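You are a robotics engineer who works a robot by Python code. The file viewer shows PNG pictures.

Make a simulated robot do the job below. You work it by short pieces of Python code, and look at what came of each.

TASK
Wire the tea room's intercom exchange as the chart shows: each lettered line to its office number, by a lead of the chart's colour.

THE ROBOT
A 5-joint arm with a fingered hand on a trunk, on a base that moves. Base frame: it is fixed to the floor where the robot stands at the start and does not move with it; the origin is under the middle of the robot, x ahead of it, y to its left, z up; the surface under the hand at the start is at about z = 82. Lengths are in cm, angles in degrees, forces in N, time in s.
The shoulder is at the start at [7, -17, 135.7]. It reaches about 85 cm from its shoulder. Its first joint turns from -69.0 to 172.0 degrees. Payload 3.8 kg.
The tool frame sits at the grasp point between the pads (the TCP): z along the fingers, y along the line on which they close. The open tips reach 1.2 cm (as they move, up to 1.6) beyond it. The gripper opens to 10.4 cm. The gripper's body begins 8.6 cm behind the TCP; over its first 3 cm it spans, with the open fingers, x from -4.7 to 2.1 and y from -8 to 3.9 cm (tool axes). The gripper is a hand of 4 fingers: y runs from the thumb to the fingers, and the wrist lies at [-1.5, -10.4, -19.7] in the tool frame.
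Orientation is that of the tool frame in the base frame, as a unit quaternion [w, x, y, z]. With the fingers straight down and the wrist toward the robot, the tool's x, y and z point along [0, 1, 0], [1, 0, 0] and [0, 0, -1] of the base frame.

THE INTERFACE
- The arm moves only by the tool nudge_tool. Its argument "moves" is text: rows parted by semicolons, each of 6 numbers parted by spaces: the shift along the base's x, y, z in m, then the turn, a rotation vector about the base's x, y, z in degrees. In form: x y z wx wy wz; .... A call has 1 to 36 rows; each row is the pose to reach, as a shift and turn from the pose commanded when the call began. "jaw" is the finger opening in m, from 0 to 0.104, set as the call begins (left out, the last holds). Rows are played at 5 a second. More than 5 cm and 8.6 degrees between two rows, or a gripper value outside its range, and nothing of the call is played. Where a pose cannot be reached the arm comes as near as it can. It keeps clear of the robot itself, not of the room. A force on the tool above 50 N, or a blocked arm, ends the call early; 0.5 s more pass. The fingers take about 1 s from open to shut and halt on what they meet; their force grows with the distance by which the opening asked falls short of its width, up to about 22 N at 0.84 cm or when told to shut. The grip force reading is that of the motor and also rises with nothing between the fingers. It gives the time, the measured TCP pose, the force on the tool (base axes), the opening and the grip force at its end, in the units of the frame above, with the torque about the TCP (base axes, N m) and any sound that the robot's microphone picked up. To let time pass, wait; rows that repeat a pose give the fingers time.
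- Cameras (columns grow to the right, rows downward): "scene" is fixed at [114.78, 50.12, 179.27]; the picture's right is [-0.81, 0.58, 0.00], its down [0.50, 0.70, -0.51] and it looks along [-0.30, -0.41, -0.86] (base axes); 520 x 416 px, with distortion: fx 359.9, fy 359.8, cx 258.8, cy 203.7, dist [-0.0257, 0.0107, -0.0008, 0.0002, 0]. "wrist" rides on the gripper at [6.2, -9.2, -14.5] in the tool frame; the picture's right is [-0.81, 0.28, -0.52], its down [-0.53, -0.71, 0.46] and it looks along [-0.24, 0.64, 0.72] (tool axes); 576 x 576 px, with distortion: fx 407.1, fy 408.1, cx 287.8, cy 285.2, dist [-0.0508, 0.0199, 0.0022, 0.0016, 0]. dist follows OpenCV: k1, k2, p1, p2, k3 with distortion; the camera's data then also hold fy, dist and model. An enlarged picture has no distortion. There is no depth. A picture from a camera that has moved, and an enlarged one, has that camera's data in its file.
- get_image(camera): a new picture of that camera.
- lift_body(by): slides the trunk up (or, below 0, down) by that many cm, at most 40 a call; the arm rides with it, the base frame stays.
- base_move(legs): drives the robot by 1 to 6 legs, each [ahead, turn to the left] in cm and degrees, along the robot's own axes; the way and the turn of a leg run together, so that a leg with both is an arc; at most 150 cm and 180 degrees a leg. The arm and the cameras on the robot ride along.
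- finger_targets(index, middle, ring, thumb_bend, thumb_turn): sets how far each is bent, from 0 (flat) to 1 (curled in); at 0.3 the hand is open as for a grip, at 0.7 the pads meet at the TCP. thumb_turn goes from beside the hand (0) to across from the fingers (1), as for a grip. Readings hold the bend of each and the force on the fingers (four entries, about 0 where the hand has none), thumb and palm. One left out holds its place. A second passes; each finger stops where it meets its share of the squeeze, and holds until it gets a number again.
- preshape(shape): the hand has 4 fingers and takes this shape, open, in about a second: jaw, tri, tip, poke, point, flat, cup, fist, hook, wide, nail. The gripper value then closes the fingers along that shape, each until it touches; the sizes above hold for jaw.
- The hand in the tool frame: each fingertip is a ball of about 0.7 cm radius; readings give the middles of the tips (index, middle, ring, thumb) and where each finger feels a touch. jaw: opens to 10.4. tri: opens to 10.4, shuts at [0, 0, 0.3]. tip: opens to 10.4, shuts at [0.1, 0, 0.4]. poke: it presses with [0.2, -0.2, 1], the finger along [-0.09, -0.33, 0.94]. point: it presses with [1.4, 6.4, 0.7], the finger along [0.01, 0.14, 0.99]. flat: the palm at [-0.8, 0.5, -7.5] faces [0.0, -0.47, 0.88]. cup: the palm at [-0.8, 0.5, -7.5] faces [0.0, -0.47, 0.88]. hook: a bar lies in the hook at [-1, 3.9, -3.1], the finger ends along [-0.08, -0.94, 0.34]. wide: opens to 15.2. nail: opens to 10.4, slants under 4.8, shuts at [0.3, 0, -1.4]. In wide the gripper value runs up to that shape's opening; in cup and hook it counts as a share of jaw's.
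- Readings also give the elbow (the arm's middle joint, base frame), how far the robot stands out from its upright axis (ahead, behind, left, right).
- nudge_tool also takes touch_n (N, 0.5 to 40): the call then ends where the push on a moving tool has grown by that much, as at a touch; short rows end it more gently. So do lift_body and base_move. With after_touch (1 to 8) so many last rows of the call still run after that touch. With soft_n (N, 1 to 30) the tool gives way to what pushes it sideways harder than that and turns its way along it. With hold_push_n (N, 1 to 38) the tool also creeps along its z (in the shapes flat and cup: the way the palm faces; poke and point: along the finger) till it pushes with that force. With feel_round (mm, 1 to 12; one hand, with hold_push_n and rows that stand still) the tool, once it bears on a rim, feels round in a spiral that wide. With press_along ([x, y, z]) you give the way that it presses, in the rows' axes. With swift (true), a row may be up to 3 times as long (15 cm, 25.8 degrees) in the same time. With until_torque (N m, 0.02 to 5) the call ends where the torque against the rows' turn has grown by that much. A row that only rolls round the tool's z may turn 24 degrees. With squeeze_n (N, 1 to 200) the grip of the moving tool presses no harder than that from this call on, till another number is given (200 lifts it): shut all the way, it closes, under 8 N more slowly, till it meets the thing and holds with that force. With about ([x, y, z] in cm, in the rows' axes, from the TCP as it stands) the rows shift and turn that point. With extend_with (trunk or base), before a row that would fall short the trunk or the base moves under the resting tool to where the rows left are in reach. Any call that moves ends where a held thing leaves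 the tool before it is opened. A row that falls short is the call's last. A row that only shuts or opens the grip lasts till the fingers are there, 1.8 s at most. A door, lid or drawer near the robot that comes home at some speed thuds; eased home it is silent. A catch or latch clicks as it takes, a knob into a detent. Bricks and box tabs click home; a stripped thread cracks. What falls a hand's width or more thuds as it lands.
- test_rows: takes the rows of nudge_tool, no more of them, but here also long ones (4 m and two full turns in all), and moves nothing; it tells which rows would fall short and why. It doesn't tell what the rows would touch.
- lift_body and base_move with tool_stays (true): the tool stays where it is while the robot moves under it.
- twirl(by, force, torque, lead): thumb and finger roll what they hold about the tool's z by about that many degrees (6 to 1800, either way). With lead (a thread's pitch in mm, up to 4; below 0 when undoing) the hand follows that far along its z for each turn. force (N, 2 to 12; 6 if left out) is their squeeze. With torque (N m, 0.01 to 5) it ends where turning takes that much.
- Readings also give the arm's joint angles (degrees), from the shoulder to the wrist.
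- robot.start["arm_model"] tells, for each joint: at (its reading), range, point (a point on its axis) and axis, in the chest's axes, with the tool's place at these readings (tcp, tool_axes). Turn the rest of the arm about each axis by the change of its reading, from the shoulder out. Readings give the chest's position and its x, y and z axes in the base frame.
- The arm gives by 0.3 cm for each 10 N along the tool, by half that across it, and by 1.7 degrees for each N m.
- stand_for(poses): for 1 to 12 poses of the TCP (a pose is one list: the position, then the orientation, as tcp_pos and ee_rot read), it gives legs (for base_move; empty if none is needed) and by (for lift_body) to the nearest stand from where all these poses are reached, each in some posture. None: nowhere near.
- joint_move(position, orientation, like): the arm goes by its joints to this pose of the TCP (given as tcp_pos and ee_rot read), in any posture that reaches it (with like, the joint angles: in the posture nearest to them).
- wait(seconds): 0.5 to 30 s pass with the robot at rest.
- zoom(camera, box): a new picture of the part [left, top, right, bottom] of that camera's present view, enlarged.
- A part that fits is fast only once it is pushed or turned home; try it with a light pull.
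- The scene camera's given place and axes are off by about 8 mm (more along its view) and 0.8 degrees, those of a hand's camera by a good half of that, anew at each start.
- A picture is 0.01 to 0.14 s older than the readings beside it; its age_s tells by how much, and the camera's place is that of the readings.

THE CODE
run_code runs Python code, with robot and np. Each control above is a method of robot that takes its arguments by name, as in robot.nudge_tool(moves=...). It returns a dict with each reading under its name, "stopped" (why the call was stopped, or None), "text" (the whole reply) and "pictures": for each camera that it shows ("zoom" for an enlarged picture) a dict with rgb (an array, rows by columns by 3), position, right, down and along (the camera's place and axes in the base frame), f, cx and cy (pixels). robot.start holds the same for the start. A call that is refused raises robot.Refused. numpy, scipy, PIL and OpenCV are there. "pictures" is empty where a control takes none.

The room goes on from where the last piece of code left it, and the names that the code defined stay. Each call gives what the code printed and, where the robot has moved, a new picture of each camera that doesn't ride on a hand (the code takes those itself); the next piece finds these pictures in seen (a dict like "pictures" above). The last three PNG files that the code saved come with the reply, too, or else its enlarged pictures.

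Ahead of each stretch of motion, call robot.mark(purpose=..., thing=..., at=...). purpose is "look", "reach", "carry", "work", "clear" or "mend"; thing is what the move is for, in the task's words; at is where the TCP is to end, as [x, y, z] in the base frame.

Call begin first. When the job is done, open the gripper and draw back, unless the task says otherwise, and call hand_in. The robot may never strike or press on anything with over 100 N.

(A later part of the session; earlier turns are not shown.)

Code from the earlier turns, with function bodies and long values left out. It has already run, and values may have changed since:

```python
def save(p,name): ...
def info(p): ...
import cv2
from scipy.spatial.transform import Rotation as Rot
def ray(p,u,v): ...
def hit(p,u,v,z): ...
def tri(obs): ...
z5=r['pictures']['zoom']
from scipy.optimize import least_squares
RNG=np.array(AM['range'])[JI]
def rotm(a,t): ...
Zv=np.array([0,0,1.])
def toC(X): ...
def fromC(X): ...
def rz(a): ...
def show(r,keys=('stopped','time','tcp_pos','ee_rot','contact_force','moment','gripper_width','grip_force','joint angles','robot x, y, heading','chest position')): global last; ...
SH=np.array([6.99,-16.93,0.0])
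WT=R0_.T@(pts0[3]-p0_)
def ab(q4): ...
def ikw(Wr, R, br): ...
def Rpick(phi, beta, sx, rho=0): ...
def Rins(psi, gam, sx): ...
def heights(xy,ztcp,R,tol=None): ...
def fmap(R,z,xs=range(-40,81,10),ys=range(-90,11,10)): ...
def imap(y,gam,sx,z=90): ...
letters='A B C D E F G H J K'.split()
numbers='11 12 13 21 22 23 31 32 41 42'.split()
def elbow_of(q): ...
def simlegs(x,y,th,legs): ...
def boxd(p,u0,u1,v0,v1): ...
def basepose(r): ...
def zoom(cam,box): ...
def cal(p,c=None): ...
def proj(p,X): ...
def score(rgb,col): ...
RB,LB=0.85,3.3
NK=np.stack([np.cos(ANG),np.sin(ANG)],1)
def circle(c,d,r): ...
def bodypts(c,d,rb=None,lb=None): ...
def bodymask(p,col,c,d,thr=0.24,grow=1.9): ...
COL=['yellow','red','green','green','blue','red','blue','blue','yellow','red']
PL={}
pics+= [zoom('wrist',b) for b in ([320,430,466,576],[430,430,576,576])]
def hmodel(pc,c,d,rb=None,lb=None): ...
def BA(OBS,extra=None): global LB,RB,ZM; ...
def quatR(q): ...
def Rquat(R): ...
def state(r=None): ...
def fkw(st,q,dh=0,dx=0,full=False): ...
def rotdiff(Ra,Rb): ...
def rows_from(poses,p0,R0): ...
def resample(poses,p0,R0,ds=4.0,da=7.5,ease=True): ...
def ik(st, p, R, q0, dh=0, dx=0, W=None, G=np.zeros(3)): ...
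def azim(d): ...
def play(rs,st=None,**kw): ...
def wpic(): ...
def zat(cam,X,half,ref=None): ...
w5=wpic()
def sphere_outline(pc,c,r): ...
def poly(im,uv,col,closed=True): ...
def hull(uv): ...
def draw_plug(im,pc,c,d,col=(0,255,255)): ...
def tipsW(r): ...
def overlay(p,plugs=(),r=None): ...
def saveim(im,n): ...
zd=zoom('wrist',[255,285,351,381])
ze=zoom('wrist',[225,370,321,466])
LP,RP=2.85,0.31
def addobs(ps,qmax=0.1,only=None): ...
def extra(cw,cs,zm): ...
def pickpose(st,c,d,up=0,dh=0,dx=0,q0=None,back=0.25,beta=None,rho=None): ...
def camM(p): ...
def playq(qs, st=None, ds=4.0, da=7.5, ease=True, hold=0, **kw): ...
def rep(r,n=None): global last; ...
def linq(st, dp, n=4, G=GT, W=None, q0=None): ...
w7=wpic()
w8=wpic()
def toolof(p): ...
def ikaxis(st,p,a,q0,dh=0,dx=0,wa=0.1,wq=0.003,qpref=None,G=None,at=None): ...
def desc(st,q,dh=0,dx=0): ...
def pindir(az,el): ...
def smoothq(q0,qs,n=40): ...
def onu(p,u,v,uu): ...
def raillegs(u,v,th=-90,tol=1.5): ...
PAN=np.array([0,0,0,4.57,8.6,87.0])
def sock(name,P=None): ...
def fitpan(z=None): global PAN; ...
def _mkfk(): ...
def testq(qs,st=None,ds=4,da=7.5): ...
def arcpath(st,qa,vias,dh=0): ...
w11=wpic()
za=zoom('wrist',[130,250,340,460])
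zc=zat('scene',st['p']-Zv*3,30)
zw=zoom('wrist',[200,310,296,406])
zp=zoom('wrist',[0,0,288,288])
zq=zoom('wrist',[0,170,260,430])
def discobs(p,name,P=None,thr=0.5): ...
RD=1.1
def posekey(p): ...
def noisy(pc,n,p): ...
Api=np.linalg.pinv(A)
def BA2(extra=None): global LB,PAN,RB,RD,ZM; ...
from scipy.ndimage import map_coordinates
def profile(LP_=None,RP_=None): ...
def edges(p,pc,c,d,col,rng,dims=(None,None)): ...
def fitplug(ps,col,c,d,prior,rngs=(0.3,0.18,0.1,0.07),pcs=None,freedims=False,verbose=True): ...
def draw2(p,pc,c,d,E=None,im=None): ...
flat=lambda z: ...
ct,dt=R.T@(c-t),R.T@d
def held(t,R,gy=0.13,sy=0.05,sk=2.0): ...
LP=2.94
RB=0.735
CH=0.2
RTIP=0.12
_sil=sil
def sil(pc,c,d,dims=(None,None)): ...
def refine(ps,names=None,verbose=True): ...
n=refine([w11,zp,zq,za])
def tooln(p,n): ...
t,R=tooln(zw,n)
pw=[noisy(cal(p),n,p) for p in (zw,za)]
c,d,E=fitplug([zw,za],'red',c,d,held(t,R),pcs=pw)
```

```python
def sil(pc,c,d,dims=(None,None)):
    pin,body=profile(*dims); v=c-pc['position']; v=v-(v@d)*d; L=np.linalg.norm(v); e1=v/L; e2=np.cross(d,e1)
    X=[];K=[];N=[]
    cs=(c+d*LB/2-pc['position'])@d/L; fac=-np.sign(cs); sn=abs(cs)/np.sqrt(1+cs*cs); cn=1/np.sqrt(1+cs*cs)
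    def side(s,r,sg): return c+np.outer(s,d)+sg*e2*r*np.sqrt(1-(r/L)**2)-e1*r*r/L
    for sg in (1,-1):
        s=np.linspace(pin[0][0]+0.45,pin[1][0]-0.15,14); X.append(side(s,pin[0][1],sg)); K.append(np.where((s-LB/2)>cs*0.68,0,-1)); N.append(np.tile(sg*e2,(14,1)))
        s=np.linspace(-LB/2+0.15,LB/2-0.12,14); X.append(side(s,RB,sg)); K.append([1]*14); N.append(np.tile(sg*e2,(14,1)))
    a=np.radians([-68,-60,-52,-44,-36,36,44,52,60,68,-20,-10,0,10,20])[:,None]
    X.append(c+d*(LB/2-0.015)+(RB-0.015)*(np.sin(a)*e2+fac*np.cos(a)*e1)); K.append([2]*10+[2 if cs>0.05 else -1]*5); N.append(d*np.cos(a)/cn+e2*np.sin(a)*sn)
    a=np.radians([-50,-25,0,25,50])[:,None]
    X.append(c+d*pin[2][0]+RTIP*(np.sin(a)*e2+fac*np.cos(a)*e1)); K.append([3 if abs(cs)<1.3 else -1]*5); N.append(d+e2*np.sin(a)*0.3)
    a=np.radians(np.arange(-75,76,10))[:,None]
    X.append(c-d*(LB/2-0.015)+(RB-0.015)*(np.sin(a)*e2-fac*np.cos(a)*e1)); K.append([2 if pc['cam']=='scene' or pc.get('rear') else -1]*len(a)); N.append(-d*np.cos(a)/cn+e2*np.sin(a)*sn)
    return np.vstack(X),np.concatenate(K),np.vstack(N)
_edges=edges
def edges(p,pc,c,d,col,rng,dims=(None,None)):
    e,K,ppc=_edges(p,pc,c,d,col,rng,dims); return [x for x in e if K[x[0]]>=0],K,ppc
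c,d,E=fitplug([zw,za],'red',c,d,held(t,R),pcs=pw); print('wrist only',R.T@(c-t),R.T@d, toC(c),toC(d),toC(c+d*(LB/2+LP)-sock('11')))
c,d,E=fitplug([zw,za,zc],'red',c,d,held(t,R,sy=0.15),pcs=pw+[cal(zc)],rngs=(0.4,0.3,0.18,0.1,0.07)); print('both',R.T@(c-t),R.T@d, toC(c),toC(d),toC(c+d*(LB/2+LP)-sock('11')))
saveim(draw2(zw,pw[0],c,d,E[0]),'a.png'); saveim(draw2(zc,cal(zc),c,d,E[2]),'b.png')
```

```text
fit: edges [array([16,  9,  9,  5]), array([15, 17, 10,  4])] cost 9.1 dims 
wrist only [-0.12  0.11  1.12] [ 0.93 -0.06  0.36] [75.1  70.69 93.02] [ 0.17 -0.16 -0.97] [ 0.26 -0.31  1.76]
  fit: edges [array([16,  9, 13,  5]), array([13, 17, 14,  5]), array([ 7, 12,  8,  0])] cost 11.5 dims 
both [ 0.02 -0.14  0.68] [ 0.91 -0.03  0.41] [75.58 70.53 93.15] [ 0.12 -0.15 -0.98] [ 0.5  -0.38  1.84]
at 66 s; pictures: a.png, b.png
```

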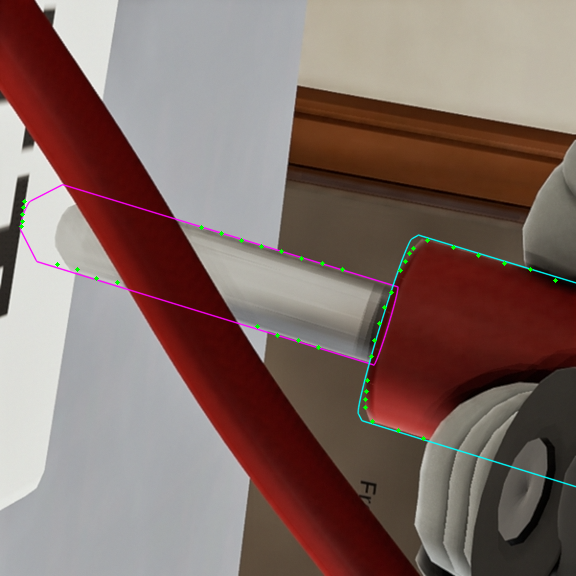

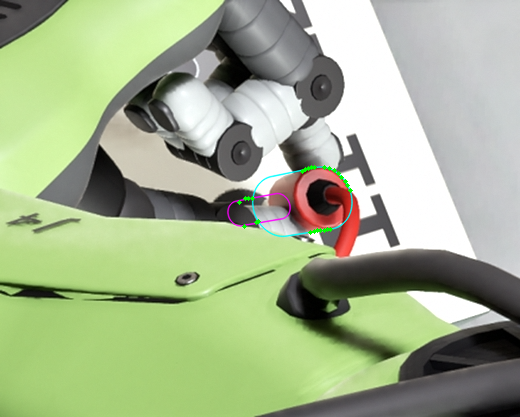

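```python
def edges(p,pc,c,d,col,rng,dims=(None,None)):
    e,K,ppc=_edges(p,pc,c,d,col,rng,dims); e=[x for x in e if K[x[0]]>=0]
    if 'tip' in p or p.get('notip'):
        e=[x for x in e if K[x[0]]!=3]
        if 'tip' in p:
            uv=proj(pc,[c,c+d]); nn=(uv[1]-uv[0])/np.linalg.norm(uv[1]-uv[0]); e+=[(73,np.array(p['tip'],float),nn,1.0)]*5
    if pc['cam']=='scene' and p.get('nopin'): e=[x for x in e if K[x[0]] not in (0,3)]
    return e,K,ppc
zw['tip']=(55,238); za['notip']=True; zc['nopin']=True
c0=t+R@np.array([-0.14,0.09,1.0]); d0=R@np.array([0.87,0.02,0.49])
for sy,sk in ((0.05,2),(0.3,10)):
    c,d,E=fitplug([zw,za],'red',c0,d0,held(t,R,sy=sy,sk=sk),pcs=pw,rngs=(0.18,0.1,0.07)); print('wrist only',R.T@(c-t),R.T@d, toC(c),toC(d),toC(c+d*(LB/2+LP)-sock('11')))
c,d,E=fitplug([zw,za,zc],'red',c,d,held(t,R,sy=0.15,sk=4),pcs=pw+[cal(zc)],rngs=(0.3,0.18,0.1,0.07)); print('both',R.T@(c-t),R.T@d, toC(c),toC(d),toC(c+d*(LB/2+LP)-sock('11')))
saveim(draw2(zw,pw[0],c,d,E[0]),'a.png'); saveim(cv2.resize(draw2(zc,cal(zc),c,d,E[2])[120:290,200:400],None,fx=3,fy=3,interpolation=cv2.INTER_CUBIC),'b.png')
```

```text
fit: edges [array([17,  9, 15,  5]), array([17, 17, 15,  0])] cost 4.0 dims 
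wrist only [-0.18  0.11  1.08] [0.85 0.04 0.52] [75.1  70.69 93.1 ] [-0.02 -0.1  -1.  ] [-0.6   0.    1.73]
  fit: edges [array([17,  8, 15,  5]), array([16, 16, 15,  0])] cost 2.2 dims 
wrist only [-0.09 -0.07  0.8 ] [0.84 0.05 0.54] [75.42 70.6  93.18] [-0.05 -0.09 -0.99] [-0.41 -0.07  1.81]
  fit: edges [array([17,  8, 15,  5]), array([16, 16, 15,  0]), array([ 0, 16, 11,  0])] cost 5.0 dims 
both [-0.1  -0.05  0.81] [0.84 0.05 0.54] [75.39 70.6  93.18] [-0.04 -0.09 -1.  ] [-0.41 -0.06  1.8 ]
at 66 s; pictures: a.png, b.png
```

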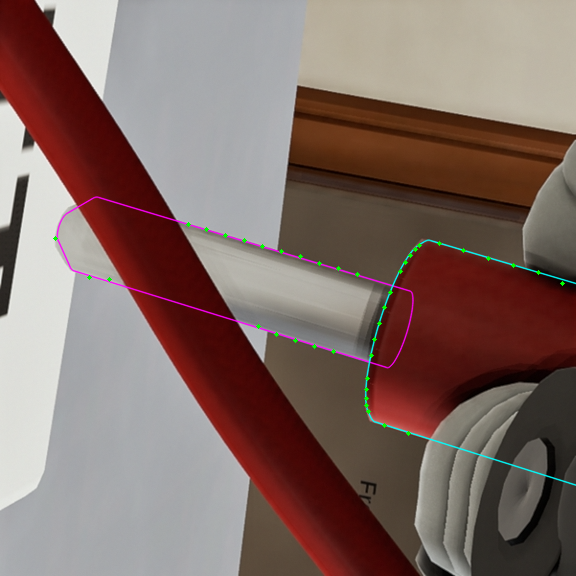

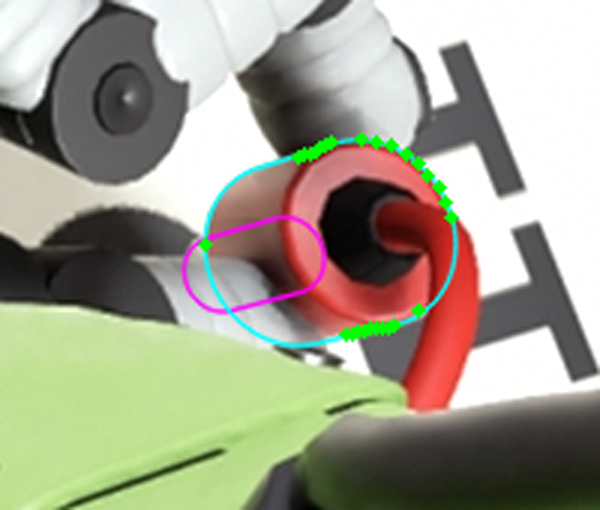

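```python
def inhand(c,d,t,R): return R.T@(c+d*(LB/2+LP)-t),R.T@d
def tippath(st,Gt,at,off,hs,q0=None):
    # off: measured tip minus socket; hs: heights of the tip over the socket
    p,R=fkw(st,st['q']); S=p+R@Gt-off; q=st['q'] if q0 is None else q0; out=[]
    for h in hs:
        q,ep,ea=ikaxis(st,S+Zv*h,-Zv,q,wa=0.1,wq=0.0005,G=Gt,at=at); out.append(q); print('   h',h,desc(st,q)[:34],ep,round(ea,2))
    return out
st=state(); Gt,at=inhand(c,d,t,R); off=c+d*(LB/2+LP)-sock('11')
qs=tippath(st,Gt,at,off,[1.0,0.35,0,-1,-2,-2.94])
for q in (qs[1],qs[-1]): print(desc(st,q))
```

```text
h 1.0 q=[-60.  70. 113. -93.  77.] tcp=[ [-0.  0.  0.] 0.0
   h 0.35 q=[-55.  66. 111. -94.  73.] tcp=[ [-0.  0.  0.] 0.0
   h 0 q=[-53.  65. 110. -94.  71.] tcp=[ [-0.  0.  0.] 0.0
   h -1 q=[-48.  61. 107. -96.  67.] tcp=[ [-0.  0.  0.] 0.0
   h -2 q=[-43.  57. 103. -97.  65.] tcp=[ [-0.  0.  0.] 0.0
   h -2.94 q=[-38.  54.  99. -99.  63.] tcp=[ [-0.  0.  0.] 0.0
q=[-55.  66. 111. -94.  73.] tcp=[76. 70. 92.] pin=[-0.02  0.1  -0.99] y=[-0.77 -0.64 -0.05] wrist=[ 94.  64. 104.] elbow=[ 87.  82. 125.] cam=[93. 64. 95.]
q=[-38.  54.  99. -99.  63.] tcp=[75.8 69.9 88.7] pin=[ 0.    0.1  -0.99] y=[-0.9  -0.43 -0.05] wrist=[ 92.  60. 101.] elbow=[ 90.  83. 118.] cam=[91. 60. 92.]
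at 66 s; pictures: none, as the robot has not moved
```

```python
r=playq(qs[:2],ds=1.0,da=4); print(r['fingertips'])
def tipview(Gt,at):
    w=wpic(); t,R=toolof(w); tip=t+R@Gt
    z1_=zat('wrist',tip-R@at*1.7,52,w); z2_=zat('wrist',tip,110,w)
    return w,z1_,z2_
w12,zw,za=tipview(Gt,at); n=refine([w12,za]); t,R=tooln(w12,n)
d0=R@at; c0=t+R@Gt-d0*(LB/2+LP); pw=[noisy(cal(p),n,p) for p in (zw,za)]
im=draw2(zw,pw[0],c0,d0); poly(im,proj(pw[0],circle(sock('11'),Zv,0.36)),(255,255,0))
saveim(np.hstack([zw['rgb'],im]),'a.png'); print(toC(c0+d0*(LB/2+LP)-sock('11')),toC(d0))
```

```text
[4] t=67.4 stop=None tcpC=[76.08 69.92 91.93] F=[-0.8, -0.8, -0.3] M=[0.0, 0.0, -0.01] w=1.01 g=9.8 q=[-55.4  66.4 111.2 -93.7  72.9] base=[134.8  79.9 -89.9 135.5]
   ['finger forces: [7.8, 0.1, 0.0, 0.0, 7.7, 0.1]', 'touch: [[0.01, 0.82, 0.48], -, -, [0.1, -0.68, 0.42]]']
   miss [ 0.06 -0.07 -0.1 ] [ 0.01 -0.16 -0.11]
[[0.11, 1.21, 0.36], [-0.75, -0.18, -5.89], [-2.48, -0.41, -6.6], [0.24, -1.25, 0.27]]
  sockets ['13', '21', 'A', 'B'] noise [ 0.1  -0.07  0.08 -0.07  0.1   0.06] max res 0.008
[0.02 0.01 0.3 ] [ 0. -0. -1.]
at 68 s; pictures: scene, a.png
```

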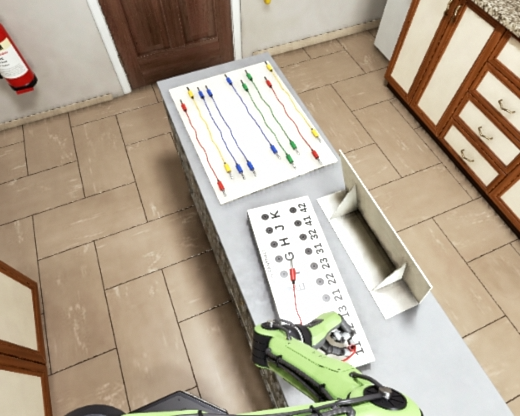

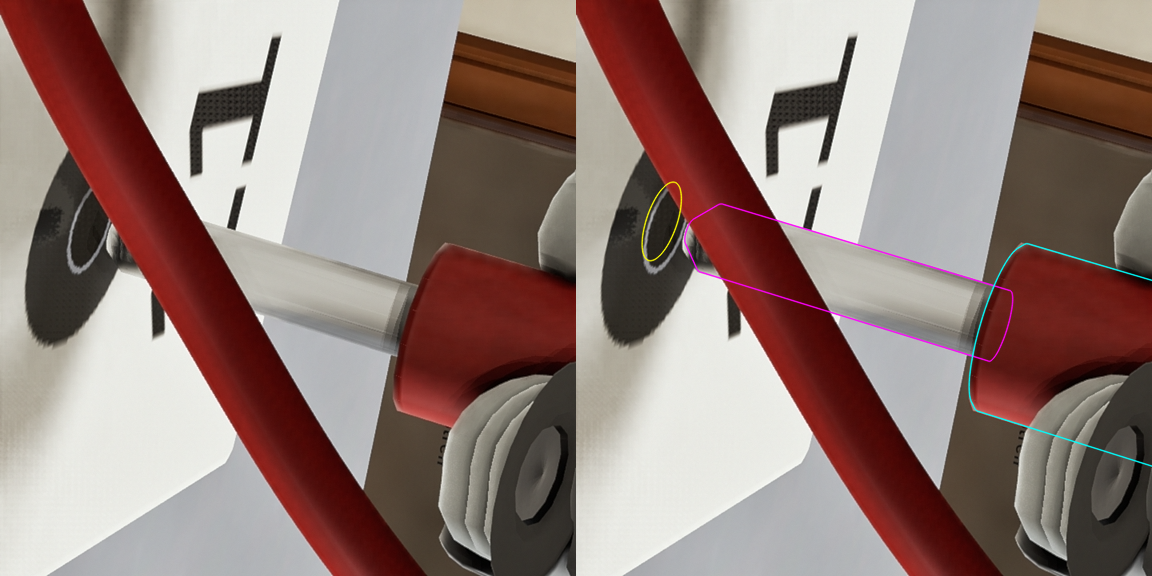

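```python
robot.mark(purpose='work',thing='red lead, first plug into office 11',at=fromC([75.8,69.9,88.7]).round(1).tolist())
st=state(); qs=tippath(st,Gt,at,np.array([0,0,0.3]),[0,-0.5,-1,-1.5,-2,-2.5,-3.0])
r=playq(qs,ds=0.2,da=2,ease=False,touch_n=6); print(r['fingertips'])
w=wpic(); zw=zoom('wrist',[190,300,320,430]); n=refine([w]); t,R=tooln(w,n); d0=R@at; c0=t+R@Gt-d0*(LB/2+LP); print(toC(c0+d0*(LB/2+LP)-sock('11')))
saveim(draw2(zw,noisy(cal(zw),n,zw),c0,d0),'a.png')
```

```text
h 0 q=[-53.  64. 110. -95.  71.] tcp=[ [-0.  0.  0.] 0.0
   h -0.5 q=[-50.  62. 108. -96.  69.] tcp=[ [-0.  0.  0.] 0.0
   h -1 q=[-47.  60. 106. -96.  67.] tcp=[ [-0.  0.  0.] 0.0
   h -1.5 q=[-45.  58. 105. -97.  66.] tcp=[ [-0.  0.  0.] 0.0
   h -2 q=[-42.  57. 103. -98.  65.] tcp=[ [-0.  0.  0.] 0.0
   h -2.5 q=[-40.  55. 101. -98.  64.] tcp=[ [-0.  0.  0.] 0.0
   h -3.0 q=[-38.  54.  98. -99.  63.] tcp=[ [-0.  0.  0.] 0.0
[17] t=70.9 stop=stopped in row 15: the force on the tool changed by as much as was asked; the commanded pose now lies on the row's line, as far along as the tool got tcpC=[76.05 69.73 89.79] F=[0.7, -1.4, 1.0] M=[0.02, -0.01, -0.03] w=0.95 g=21.9 q=[-41.6  56.6 102.2 -98.2  64.1] base=[134.8  79.8 -89.9 135.6]
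   ['finger forces: [17.3, 0.1, 0.0, 0.1, 18.2, 0.1]', 'touch: [[0.06, 0.68, 0.44], -, -, [-0.05, -0.6, 0.48]]', "stopped in row 15: the force on the tool changed by as much as was asked; the commanded pose now lies on the row's line, as far along as the tool got"]
   miss [ 0.14 -0.14  1.15] [0.29 0.16 3.83]
[[0.06, 1.01, 0.35], [-0.75, -0.18, -5.89], [-2.48, -0.41, -6.6], [0.16, -1.1, 0.34]]
  sockets ['13', '21', 'A'] noise [-0.11 -0.06  0.08 -0.04  0.05 -0.03] max res 0.003
[-0.02 -0.1  -1.93]
at 71 s; pictures: scene, a.png
```

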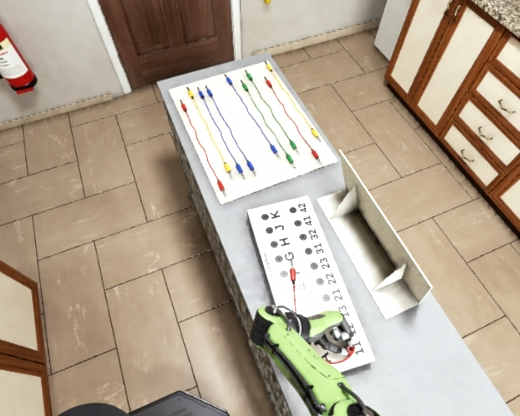

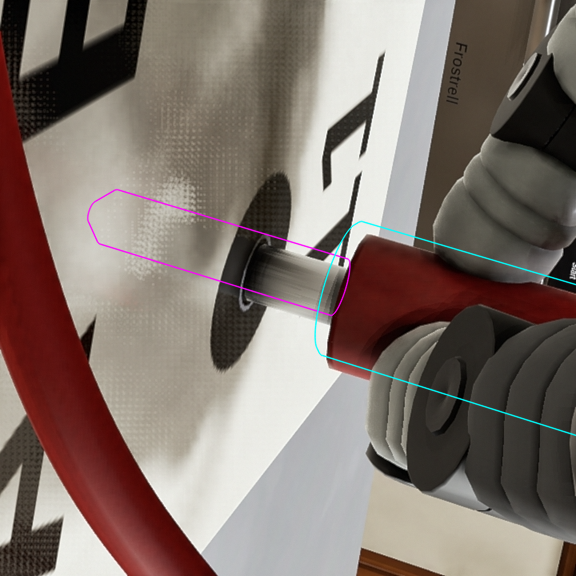

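```python
st=state(); qs=tippath(st,Gt,at,np.array([0,0,-1.75]),[-2.2,-2.7,-3.2,-3.6])
r=playq(qs,ds=0.15,da=2,ease=False,touch_n=18); print(r['fingertips'])
w=wpic(); zw=zoom('wrist',[190,300,320,430]); n=refine([w]); t,R=tooln(w,n); d0=R@at; c0=t+R@Gt-d0*(LB/2+LP); print(toC(c0+d0*(LB/2+LP)-sock('11')))
saveim(draw2(zw,noisy(cal(zw),n,zw),sock('11')+Zv*LB/2,-Zv),'a.png')
```

```text
h -2.2 q=[-41.  56. 101. -98.  64.] tcp=[ [-0.  0.  0.] 0.0
   h -2.7 q=[-38.  54.  99. -99.  63.] tcp=[ [-0.  0.  0.] 0.0
   h -3.2 q=[-36.  53.  97. -99.  62.] tcp=[ [-0.  0.  0.] 0.0
   h -3.6 q=[-34.  52.  95. -99.  62.] tcp=[ [-0.  0.  0.] 0.0
[13] t=74.0 stop=None tcpC=[76.01 69.07 88.17] F=[5.8, -9.0, 2.9] M=[0.0, -0.04, -0.05] w=0.95 g=10.7 q=[ -34.    52.1   95.3 -100.    61.5] base=[135.   79.6 -89.9 135.5]
   ['finger forces: [0.0, 0.0, 0.0, 0.1, 12.0, 0.1]', 'touch: [-, -, -, [-0.19, -0.42, 0.47]]']
   miss [ 0.07 -0.66  0.16] [-0.14  0.1   0.  ]
[[0.16, 0.48, 0.2], [-0.74, -0.43, -5.51], [-2.42, -0.62, -6.16], [-0.01, -0.68, 0.17]]
  sockets ['21', 'A'] noise [ 0.06 -0.31  0.11 -0.09  0.08 -0.01] max res 0.007
[ 0.15 -0.58 -3.53]
at 74 s; pictures: scene, a.png
```

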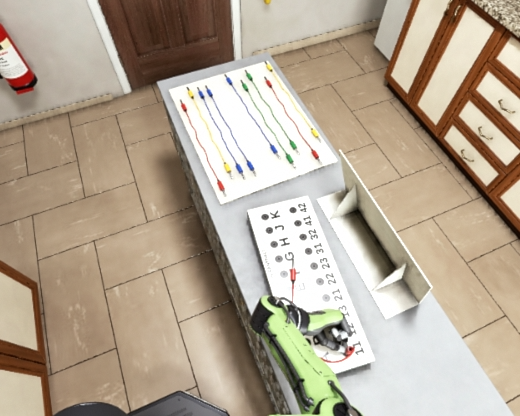

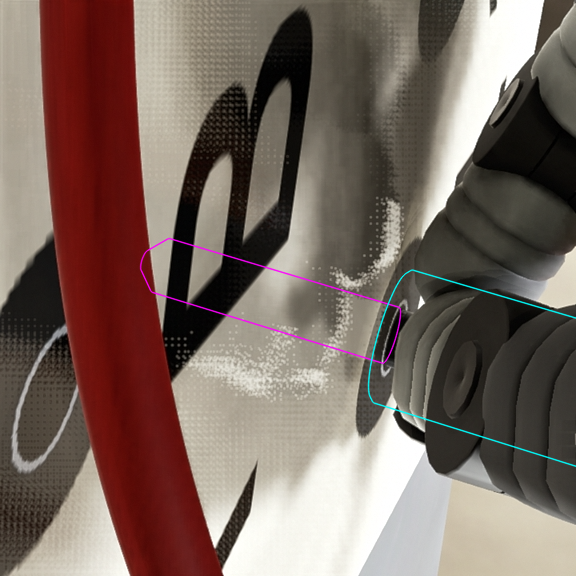

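```python
save(w,'w.png'); zc=zat('scene',sock('11')+Zv*2,30); im=draw2(zc,cal(zc),sock('11')+Zv*LB/2,-Zv); saveim(np.hstack([zc['rgb'],im]),'b.png')
```

```text
at 74 s; pictures: w.png, b.png
```

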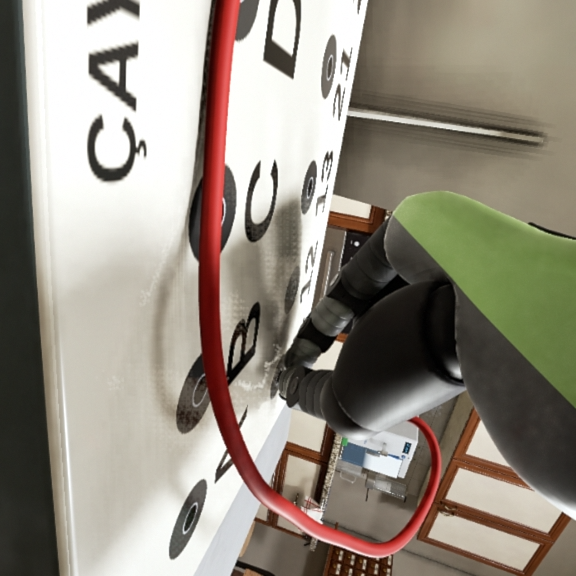

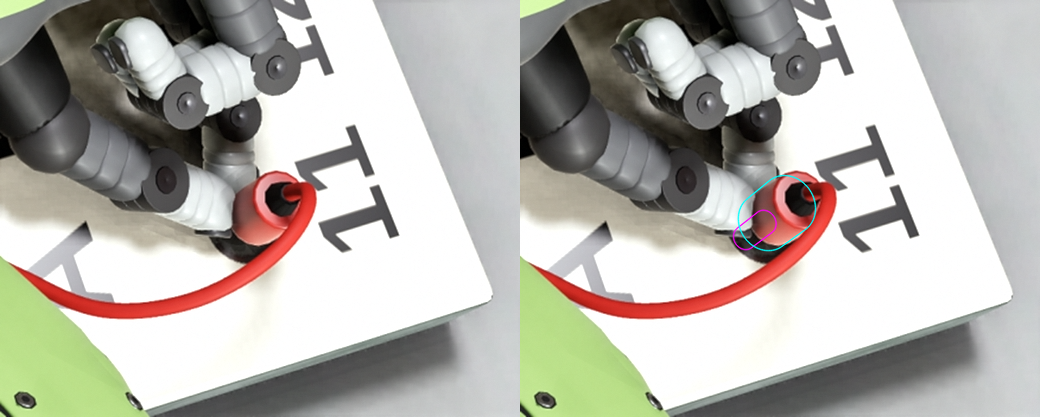

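```python
def on_tool_y(p,uv,y):
    t,R=toolof(p); o,d=ray(cal(p),*uv); o,d=R.T@(o-t),R.T@d; return o+d*(y-o[1])/d[1]
print('caps',on_tool_y(zd,(322,303),2.15),on_tool_y(ze,(341,280),-2.33))
robot.mark(purpose='mend',thing='red lead, first plug: grip anew above its shoulder',at=fromC([76,70,92]).round(1).tolist())
r=robot.nudge_tool(moves='0 0 0 0 0 0',jaw=0.028); rep(r); print(r['fingertips'])
w=wpic(); n=refine([w]); zw=zoom('wrist',[220,310,340,430]); t,R=tooln(w,n); print('socket in tool',R.T@(sock('11')-t),'up',R.T@Zv)
saveim(draw2(zw,noisy(cal(zw),n,zw),sock('11')+Zv*LB/2,-Zv),'a.png')
zc=zat('scene',sock('11')+Zv*2,30); save(zc,'b.png')
```

```text
caps [-0.07  2.15  0.71] [ 0.04 -2.33  0.59]
[None] t=76.5 stop=None tcpC=[76.22 69.05 88.13] F=[-0.5, 0.1, -0.3] M=[-0.04, 0.0, 0.0] w=2.59 g=0.1 q=[ -33.6   52.    95.6 -100.4   61.3] base=[134.8  79.8 -89.9 135.6]
   ['mean force: [0.94, -0.36, 0.21]', 'finger forces: [0.1, 0.0, 0.0, 0.0, 0.0, 0.1]']
[[0.02, 2.06, 0.45], [-0.91, -0.35, -4.8], [-2.5, -0.64, -5.58], [-0.02, -2.15, 0.24]]
  sockets ['21', 'A'] noise [-0.11 -0.15  0.04 -0.1   0.13 -0.04] max res 0.008
socket in tool [ 0.22 -0.07  1.91] up [-0.84 -0.05 -0.55]
at 77 s; pictures: scene, a.png, b.png
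```

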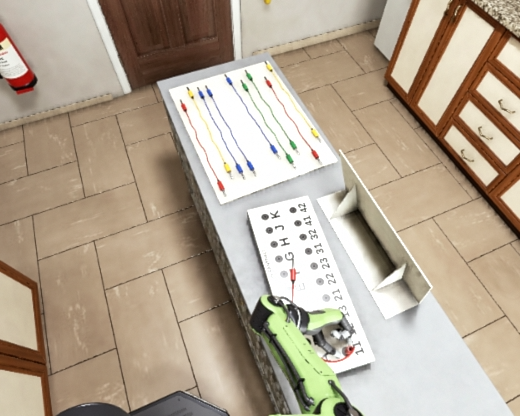

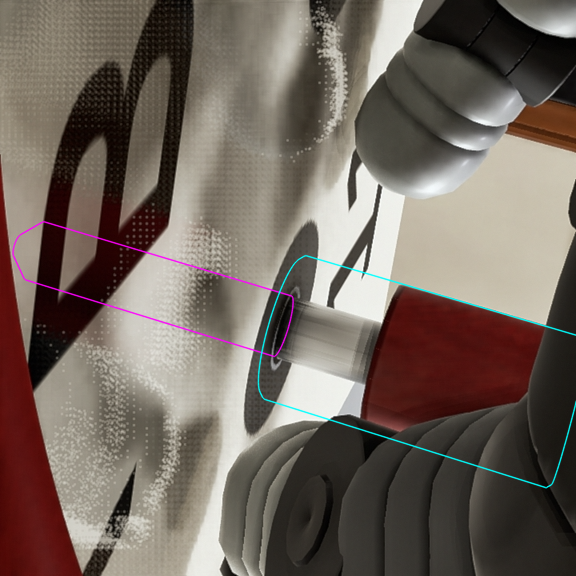

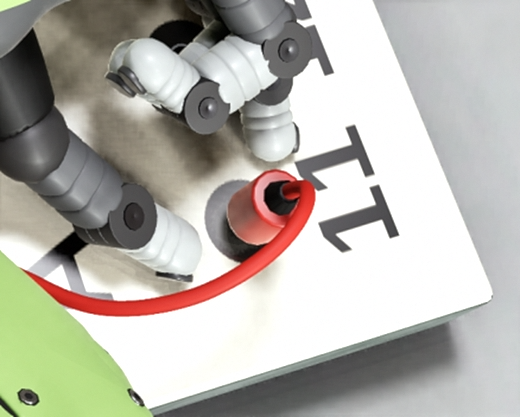

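```python
CT=np.array([-0.02,0.0,0.62])
st=state()
off=t+R@CT-sock('11'); print(toC(off))
AX_=np.array([0.84,0.03,0.545]); AX_/=np.linalg.norm(AX_)
qs=tippath(st,CT,AX_,off,[2.2,3.5,4.8])
r=playq(qs,ds=1.3,da=5)
r=robot.nudge_tool(moves='0 0 0 0 0 0',jaw=0.008); rep(r); print(r['fingertips'])
w=wpic(); n=refine([w]); zw=zoom('wrist',[170,280,350,460]); t,R=tooln(w,n); print('caps-socket',toC(t+R@CT-sock('11')))
saveim(draw2(zw,noisy(cal(zw),n,zw),sock('11')+Zv*(LB/2+1.0),-Zv),'a.png')
zc=zat('scene',sock('11')+Zv*2,30); save(zc,'b.png')
```

```text
[ 0.25 -0.93  0.91]
   h 2.2 q=[-41.  56. 101. -99.  65.] tcp=[ [ 0. -0. -0.] 0.0
   h 3.5 q=[-47.  60. 106. -97.  68.] tcp=[ [ 0. -0. -0.] 0.0
   h 4.8 q=[-54.  66. 111. -95.  73.] tcp=[ [ 0. -0. -0.] 0.0
[5] t=78.6 stop=None tcpC=[75.64 70.76 91.84] F=[0.1, 0.1, -0.4] M=[-0.01, 0.01, -0.07] w=2.59 g=0.1 q=[-55.6  65.8 110.1 -94.   74.3] base=[134.8  79.8 -89.9 135.6]
   ['finger forces: [0.0, 0.1, 0.0, 0.1, 0.0, 0.1]']
   miss [-0.15  0.73 -0.19] [ 0.31  0.09 -0.06]
[None] t=79.9 stop=None tcpC=[75.54 70.81 91.83] F=[-1.9, 1.1, 2.1] M=[-0.02, 0.04, 0.0] w=0.74 g=3.8 q=[-55.6  65.8 110.  -94.   74.3] base=[134.8  79.8 -89.9 135.6]
   ['mean force: [-0.81, 0.23, 0.72]', 'finger forces: [4.1, 0.1, 0.0, 0.0, 2.0, 0.1]', 'touch: [[0.48, 0.47, 0.24], -, -, [0.29, -0.14, -0.12]]']
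[[0.18, 0.76, 0.27], [-0.83, -0.38, -5.15], [-2.49, -0.66, -5.95], [-0.04, -0.7, 0.09]]
  sockets ['12', '13', '21', 'A'] noise [-0.05 -0.13  0.06  0.01  0.01  0.01] max res 0.009
caps-socket [-0.29  0.66  4.61]
at 80 s; pictures: scene, a.png, b.png
```

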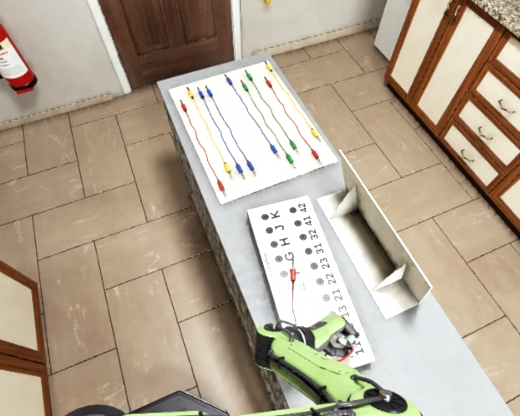

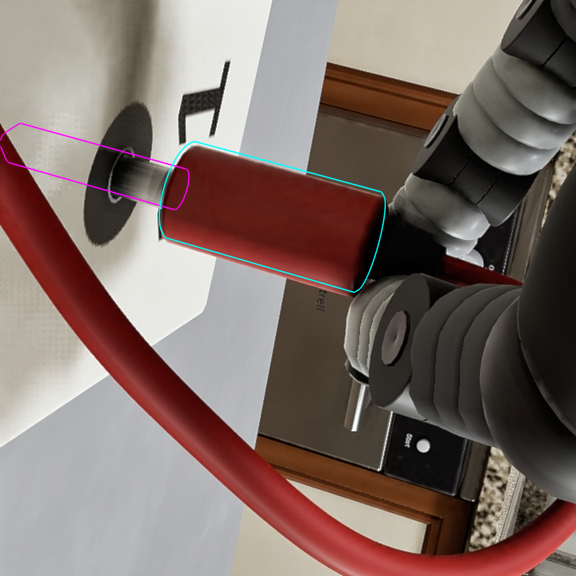

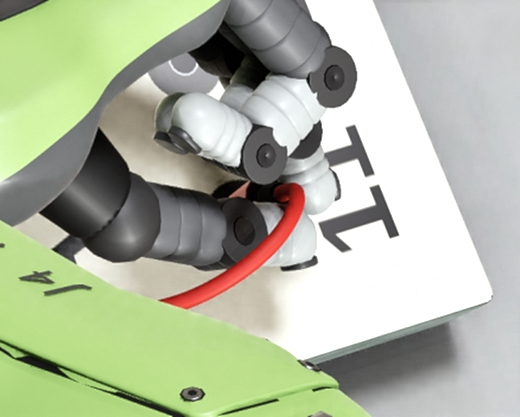

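```python
st=state(); off=t+R@CT-sock('11')
qs=tippath(st,CT,AX_,off-fromC([-0.05,0.12,0]),[4.75])
r=playq(qs,ds=0.3,da=2,ease=False); print(r['fingertips'])
w=wpic(); n=refine([w]); zw=zoom('wrist',[170,280,350,460]); t,R=tooln(w,n); print('caps-socket',toC(t+R@CT-sock('11')))
saveim(draw2(zw,noisy(cal(zw),n,zw),sock('11')+Zv*(LB/2+1.0),-Zv),'a.png')
zc=zat('scene',sock('11')+Zv*2,30); save(zc,'b.png')
st=state(); qs=tippath(st,CT,AX_,t+R@CT-sock('11')-fromC([-0.05,0.12,0]),[4.2,3.7,3.2,2.7,1]); testq(qs,st,0.2,2)
```

```text
h 4.75 q=[-55.  66. 111. -95.  74.] tcp=[ [-0.  0.  0.] 0.0
[3] t=81.0 stop=stopped in row 3: the held thing left the tool; the commanded pose is now the measured one tcpC=[75.79 70.45 91.89] F=[-0.7, -0.2, 0.4] M=[0.02, 0.03, 0.0] w=0.92 g=0.1 q=[-55.2  65.7 110.2 -94.3  73.9] base=[134.8  79.8 -89.8 135.6]
   ['finger forces: [0.4, 0.0, 0.0, 0.2, 0.0, 0.0]', 'touch: [[0.62, 0.87, 0.65], -, -, -]', 'stopped in row 3: the held thing left the tool; the commanded pose is now the measured one']
   miss [ 0.02  0.19 -0.06] [ 0.31  0.09 -0.09]
[[0.1, 1.21, 0.43], [-0.91, -0.4, -4.75], [-2.54, -0.72, -5.47], [-0.1, -1.16, 0.33]]
  sockets ['13', '21', 'A'] noise [ 0.01 -0.13  0.12 -0.05  0.02  0.01] max res 0.003
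caps-socket [-0.16  0.43  4.66]
   h 4.2 q=[-52.  63. 109. -95.  72.] tcp=[ [-0.  0.  0.] 0.0
   h 3.7 q=[-49.  61. 107. -96.  70.] tcp=[ [-0.  0.  0.] 0.0
   h 3.2 q=[-46.  59. 105. -97.  68.] tcp=[ [-0.  0.  0.] 0.0
   h 2.7 q=[-44.  58. 103. -97.  67.] tcp=[ [-0.  0.  0.] 0.0
   h 1 q=[-36.  53.  96. -99.  64.] tcp=[ [-0.  0.  0.] 0.0
20 every row is in reach
at 81 s; pictures: scene, a.png, b.png
```

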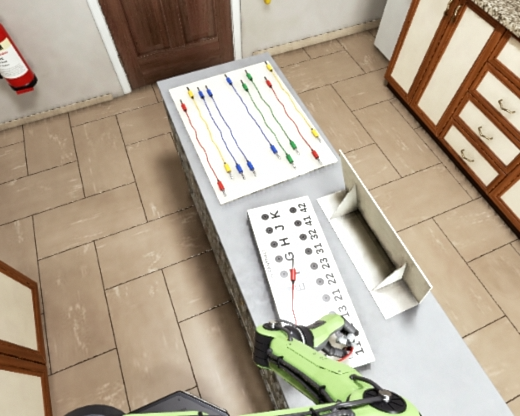

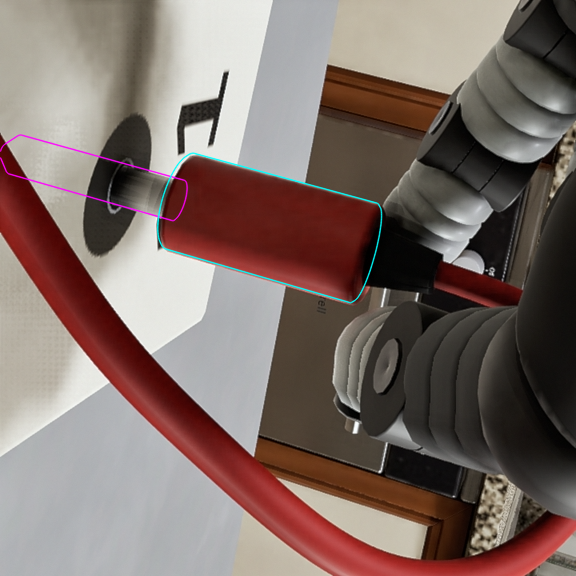

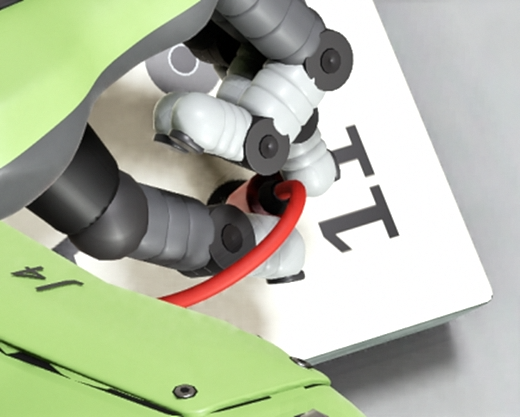

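```python
st=state(); off=t+R@CT-sock('11')
r=playq(tippath(st,CT,AX_,off,[4.95]),ds=0.3,da=2,ease=False)
r=robot.nudge_tool(moves='0 0 0 0 0 0',jaw=0.0,squeeze_n=8); rep(r); print(r['fingertips'])
w=wpic(); n=refine([w]); zw=zoom('wrist',[170,280,350,460]); t,R=tooln(w,n); print('caps-socket',toC(t+R@CT-sock('11')))
saveim(draw2(zw,noisy(cal(zw),n,zw),sock('11')+Zv*(LB/2+1.0),-Zv),'a.png')
zc=zat('scene',sock('11')+Zv*2,30); save(zc,'b.png')
```

```text
h 4.95 q=[-56.  67. 111. -94.  75.] tcp=[ [ 0. -0. -0.] 0.0
[2] t=82.4 stop=None tcpC=[75.86 70.07 92.17] F=[0.7, -0.2, 0.7] M=[0.0, -0.03, -0.02] w=0.87 g=0.1 q=[-55.7  66.6 111.3 -94.8  74.2] base=[134.8  79.8 -89.9 135.6]
   ['finger forces: [0.0, 0.0, 0.0, 0.0, 0.0, 0.1]']
   miss [-0.03 -0.07 -0.  ] [0.22 0.11 0.  ]
[None] t=83.5 stop=None tcpC=[75.98 70.04 92.29] F=[-1.7, 0.3, 2.1] M=[0.02, 0.01, 0.01] w=0.0 g=8.0 q=[-55.6  66.6 111.2 -94.8  74.2] base=[134.8  79.8 -89.8 135.6]
   ['mean force: [-0.99, -0.53, 0.96]', 'finger forces: [8.0, 0.0, 0.0, 0.0, 5.5, 0.1]', 'touch: [[0.11, 0.32, 0.64], -, -, [0.0, -0.31, 0.48]]']
[[0.14, 0.72, 0.52], [-0.82, -0.32, -5.19], [-2.46, -0.68, -6.03], [0.03, -0.97, 0.24]]
  sockets ['12', '13', '21', 'A'] noise [-0.05 -0.2   0.11 -0.06  0.07 -0.02] max res 0.01
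caps-socket [ 0.03 -0.03  5.08]
at 84 s; pictures: scene, a.png, b.png
```

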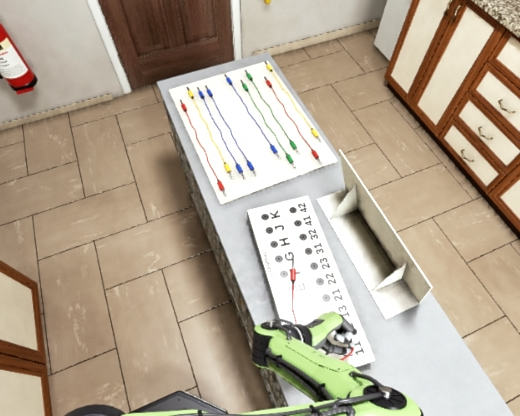

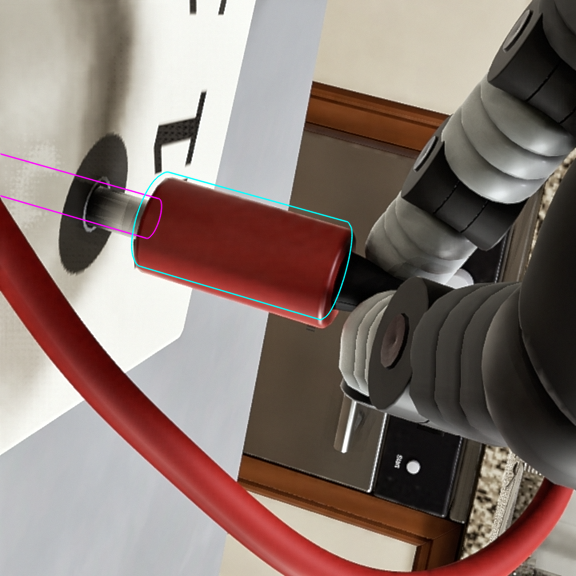

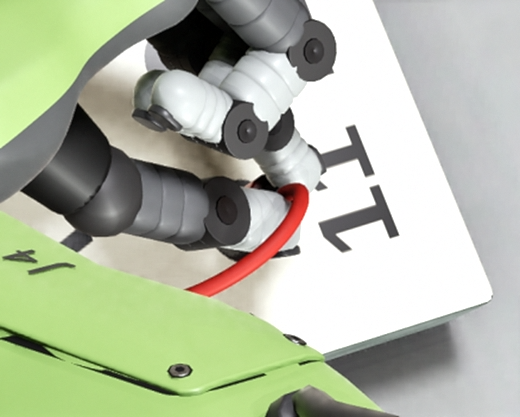

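```python
robot.mark(purpose='work',thing='red lead, first plug home in office 11',at=fromC([75.8,69.9,90.6]).round(1).tolist())
st=state(); off=t+R@CT-sock('11')
r=playq(tippath(st,CT,AX_,off,[4.6,4.1,3.6,3.1]),ds=0.15,da=2,ease=False,touch_n=22); print(r['fingertips'])
w=wpic(); n=refine([w]); zw=zoom('wrist',[170,280,350,460]); t,R=tooln(w,n); print('caps-socket',toC(t+R@CT-sock('11')))
saveim(draw2(zw,noisy(cal(zw),n,zw),sock('11')+Zv*(LB/2),-Zv),'a.png')
```

```text
h 4.6 q=[-54.  65. 110. -95.  73.] tcp=[ [-0.  0.  0.] 0.0
   h 4.1 q=[-51.  63. 108. -96.  71.] tcp=[ [-0.  0.  0.] 0.0
   h 3.6 q=[-48.  61. 106. -96.  69.] tcp=[ [-0.  0.  0.] 0.0
   h 3.1 q=[-46.  59. 105. -97.  68.] tcp=[ [-0.  0.  0.] 0.0
[14] t=86.7 stop=None tcpC=[75.95 69.85 90.77] F=[-0.7, -2.6, 15.3] M=[0.04, 0.13, 0.01] w=0.0 g=7.8 q=[-45.7  59.4 105.1 -97.4  67.9] base=[135.1  79.8 -89.9 135.5]
   ['finger forces: [13.9, 0.0, 0.1, 0.0, 7.9, 0.1]', 'touch: [[0.19, 0.42, 0.57], -, -, [-0.35, -0.32, 0.41]]', 'heard: snap']
   miss [ 0.13 -0.25  0.45] [-0.09  0.44  0.22]
[[0.14, 0.72, 0.52], [-0.93, -0.3, -5.91], [-2.45, -0.35, -6.56], [-0.43, -0.98, 0.27]]
  sockets ['13', '21', 'A'] noise [ 0.03 -0.06  0.12 -0.05  0.04 -0.  ] max res 0.004
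caps-socket [ 0.04 -0.17  3.51]
at 87 s; pictures: scene, a.png
```

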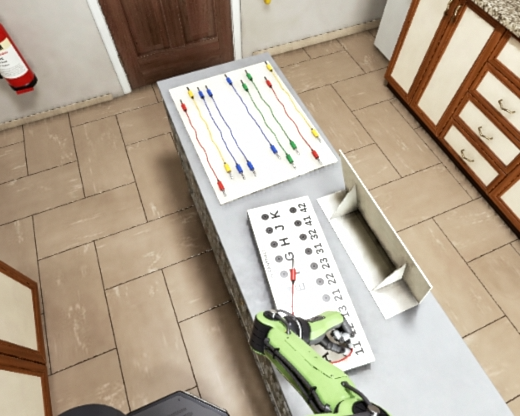

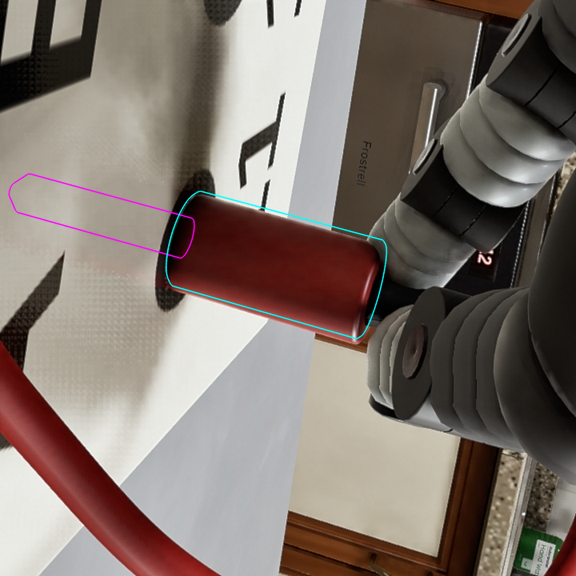

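```python
st=state(); off=t+R@CT-sock('11')
r=playq(tippath(st,CT,AX_,np.array([0,0,3.1]),[3.5,3.95]),ds=0.3,da=2,ease=False,hold=1); print(r['fingertips'])
w=wpic(); n=refine([w]); zw=zoom('wrist',[170,280,350,460]); t,R=tooln(w,n); print('caps-socket',toC(t+R@CT-sock('11')))
saveim(draw2(zw,noisy(cal(zw),n,zw),sock('11')+Zv*(LB/2),-Zv),'a.png')
zb=zoom('scene',[255,240,342,310]); save(zb,'b.png')
```

```text
h 3.5 q=[-49.  62. 107. -96.  69.] tcp=[ [ 0. -0. -0.] 0.0
   h 3.95 q=[-51.  63. 109. -95.  71.] tcp=[ [ 0. -0. -0.] 0.0
[4] t=87.8 stop=None tcpC=[75.88 69.92 91.05] F=[1.4, -2.2, -1.4] M=[0.0, 0.03, -0.03] w=0.0 g=8.3 q=[-51.6  63.2 108.4 -94.3  71.4] base=[134.7  79.6 -89.8 135.5]
   ['finger forces: [8.0, 0.0, 0.1, 0.0, 7.2, 0.0]', 'touch: [[0.12, 0.27, 0.6], -, -, [-0.03, -0.41, 0.4]]']
   miss [-0.05  0.06 -0.51] [-0.5  -0.42  0.05]
[[0.14, 0.72, 0.52], [-0.93, -0.3, -5.91], [-2.45, -0.35, -6.56], [-0.13, -0.87, 0.23]]
  sockets ['13', '21', 'A'] noise [ 0.06 -0.02  0.06 -0.09  0.07 -0.03] max res 0.008
caps-socket [-0.07 -0.14  3.92]
at 88 s; pictures: scene, a.png, b.png
```

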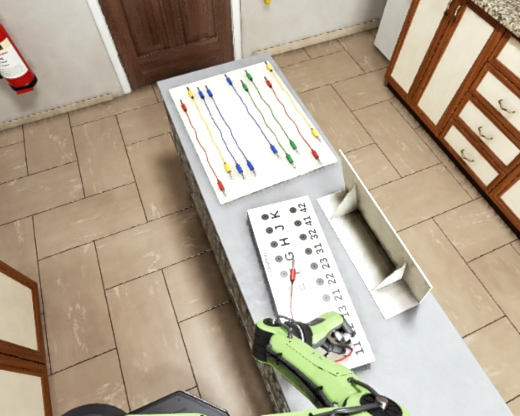

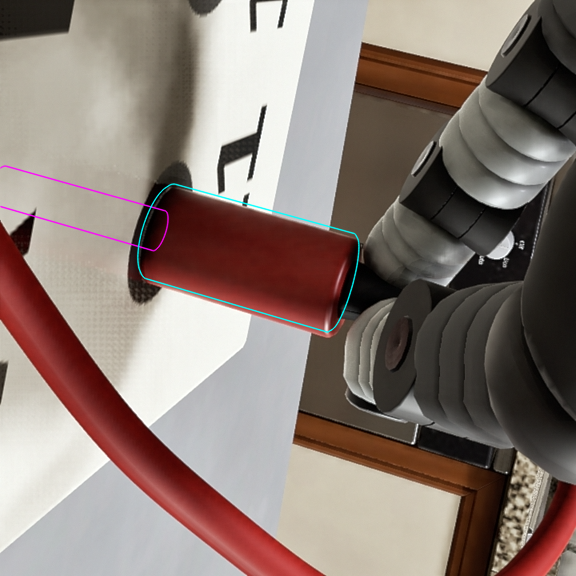

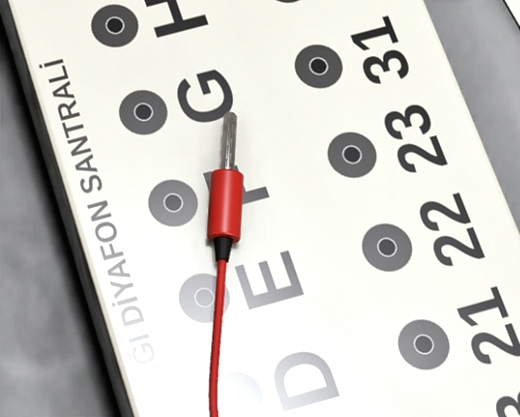

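```python
ZP=PAN[5]
def lying(p,col,uv,uvtip,z):
    pc=cal(p); c=hit(pc,*uv,z); d=hit(pc,*uvtip,z)-c; d/=np.linalg.norm(d)
    c,d,E=fitplug([p],col,c,d,flat(z),rngs=(0.35,0.2,0.12)); print('  lying',toC(c),round(azim(toC(d)),1)); return c,d,E
c2,d2,E=lying(zb,'red',(225,205),(230,115),ZP+RB)
GT=np.array([-0.2,0.05,0.88])
def ikfast(st,p,R,dh,dx,G=None):
    G=GT if G is None else G
    c=st['c']+Zv*dh+st['Rc'][:,0]*dx; Rr=st['Rc'].T@R; Wr=st['Rc'].T@(p-R@G-c)+Rr@WT-SH
    return [ikw(Wr,Rr,br) for br in (1,-1)]
def margin(q): return np.minimum(q-RNG[:,0],RNG[:,1]-q).min(-1)
def pickmap(st,c,d,dxs=range(-20,21,4),dhs=range(-20,13,2),beta=38):
    Rp=Rpick(azim(d),beta,1); print('pick: error (deg) / joint margin; rows dh, columns dx'); print('    '+''.join(f'{x:9d}' for x in dxs))
    for dh in dhs:
        s=''
        for dx in dxs:
            o=[(abs(res),res,margin(q),i) for i,(q,res,ok) in enumerate(ikfast(st,c,Rp,dh,dx)) if ok and abs(res)<5]
            s+=(f"{min(o)[1]:5.1f}{'/^'[min(o)[3]]}{min(o)[2]:<3.0f}" if o else '        .')
        if s.strip(' .'): print(f'{dh:4d}',s)
def insol(st,S,dh,dx,gam=55,h=3.0):
    out=[]; psis=np.arange(-40,141,2.0); hd=azim(st['Rc'][:,0])
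    rr=[ikfast(st,S+Zv*h,Rins(hd+p,gam,1),dh,dx)[0] for p in psis]
    for a,b,p in zip(rr[:-1],rr[1:],psis):
        if a[2] and b[2] and a[1]*b[1]<=0: out.append((p,a[0]))
    return out
def insmap(st,S,dxs=range(-20,21,4),dhs=range(-20,13,2),gam=55):
    print('insert: lean / joint margin (worst of 1.5 and 5.5 cm high)'); print('    '+''.join(f'{x:9d}' for x in dxs))
    for dh in dhs:
        s=''
        for dx in dxs:
            a,b=insol(st,S,dh,dx,gam,1.5),insol(st,S,dh,dx,gam,5.5)
            s+=(f"{a[0][0]:5.0f}/{min(margin(a[0][1]),margin(b[0][1])):<3.0f}" if a and b and abs(a[0][0]-b[0][0])<35 else '        .')
        if s.strip(' .'): print(f'{dh:4d}',s)
st=state(); pickmap(st,c2,d2); insmap(st,sock('C'))
```

```text
fit: edges [array([28, 28, 25,  5])] cost 8.0 dims 
  lying [79.27 48.31 87.7 ] -118.2
pick: error (deg) / joint margin; rows dh, columns dx
          -20      -16      -12       -8       -4        0        4        8       12       16       20
 -20         .  3.5/11         .        .        .        .        .        .        .        .        .
 -18         .  1.4/14         .        .        .        .        .        .        .        .        .
 -16         . -0.7/16         .        .        .        .        .        .        .        .        .
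 -14         . -2.8/19   4.6/18         .        .        .        .        .        .        .        .
 -12         .        .  1.5/21         .        .        .        .        .        .        .        .
 -10         .        . -1.5/23   4.5/21         .        .        .        .        .        .        .
  -8         .        . -4.2/26   0.7/23         .        .        .        .        .        .        .
  -6         .        .        . -2.6/25   1.1/14         .        .        .        .        .        .
  -4         .        .        .        . -2.6/17  -0.5/6          . -0.2/3          .        .        .
  -2         .        .        .        .        . -4.3/10         .        .        .        .        .
insert: lean / joint margin (worst of 1.5 and 5.5 cm high)
          -20      -16      -12       -8       -4        0        4        8       12       16       20
 -20    80/10         .        .        .        .        .        .        .        .        .        .
 -18         .   78/5          .        .        .        .        .        .        .        .        .
  -2         .        .        .        .        .        .        .        .   18/1          .        .
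   0         .        .        .        .        .        .        .        .   12/1     16/5          .
   2         .        .        .        .        .        .        .        .    6/1     10/5     12/6  
   4         .        .        .        .        .        .        .        .    0/1      6/5      8/9  
   6         .        .        .        .        .        .        .        .   -4/1      0/5      4/9  
   8         .        .        .        .        .        .        .        .   -8/2     -4/6      0/10 
  10   130/39         .        .        .        .        .        .  -22/0    -14/3     -8/7     -4/11 
  12   128/42         .        .        .        .        .        .        .  -18/6    -12/9     -8/13
at 88 s; pictures: none, as the robot has not moved
```

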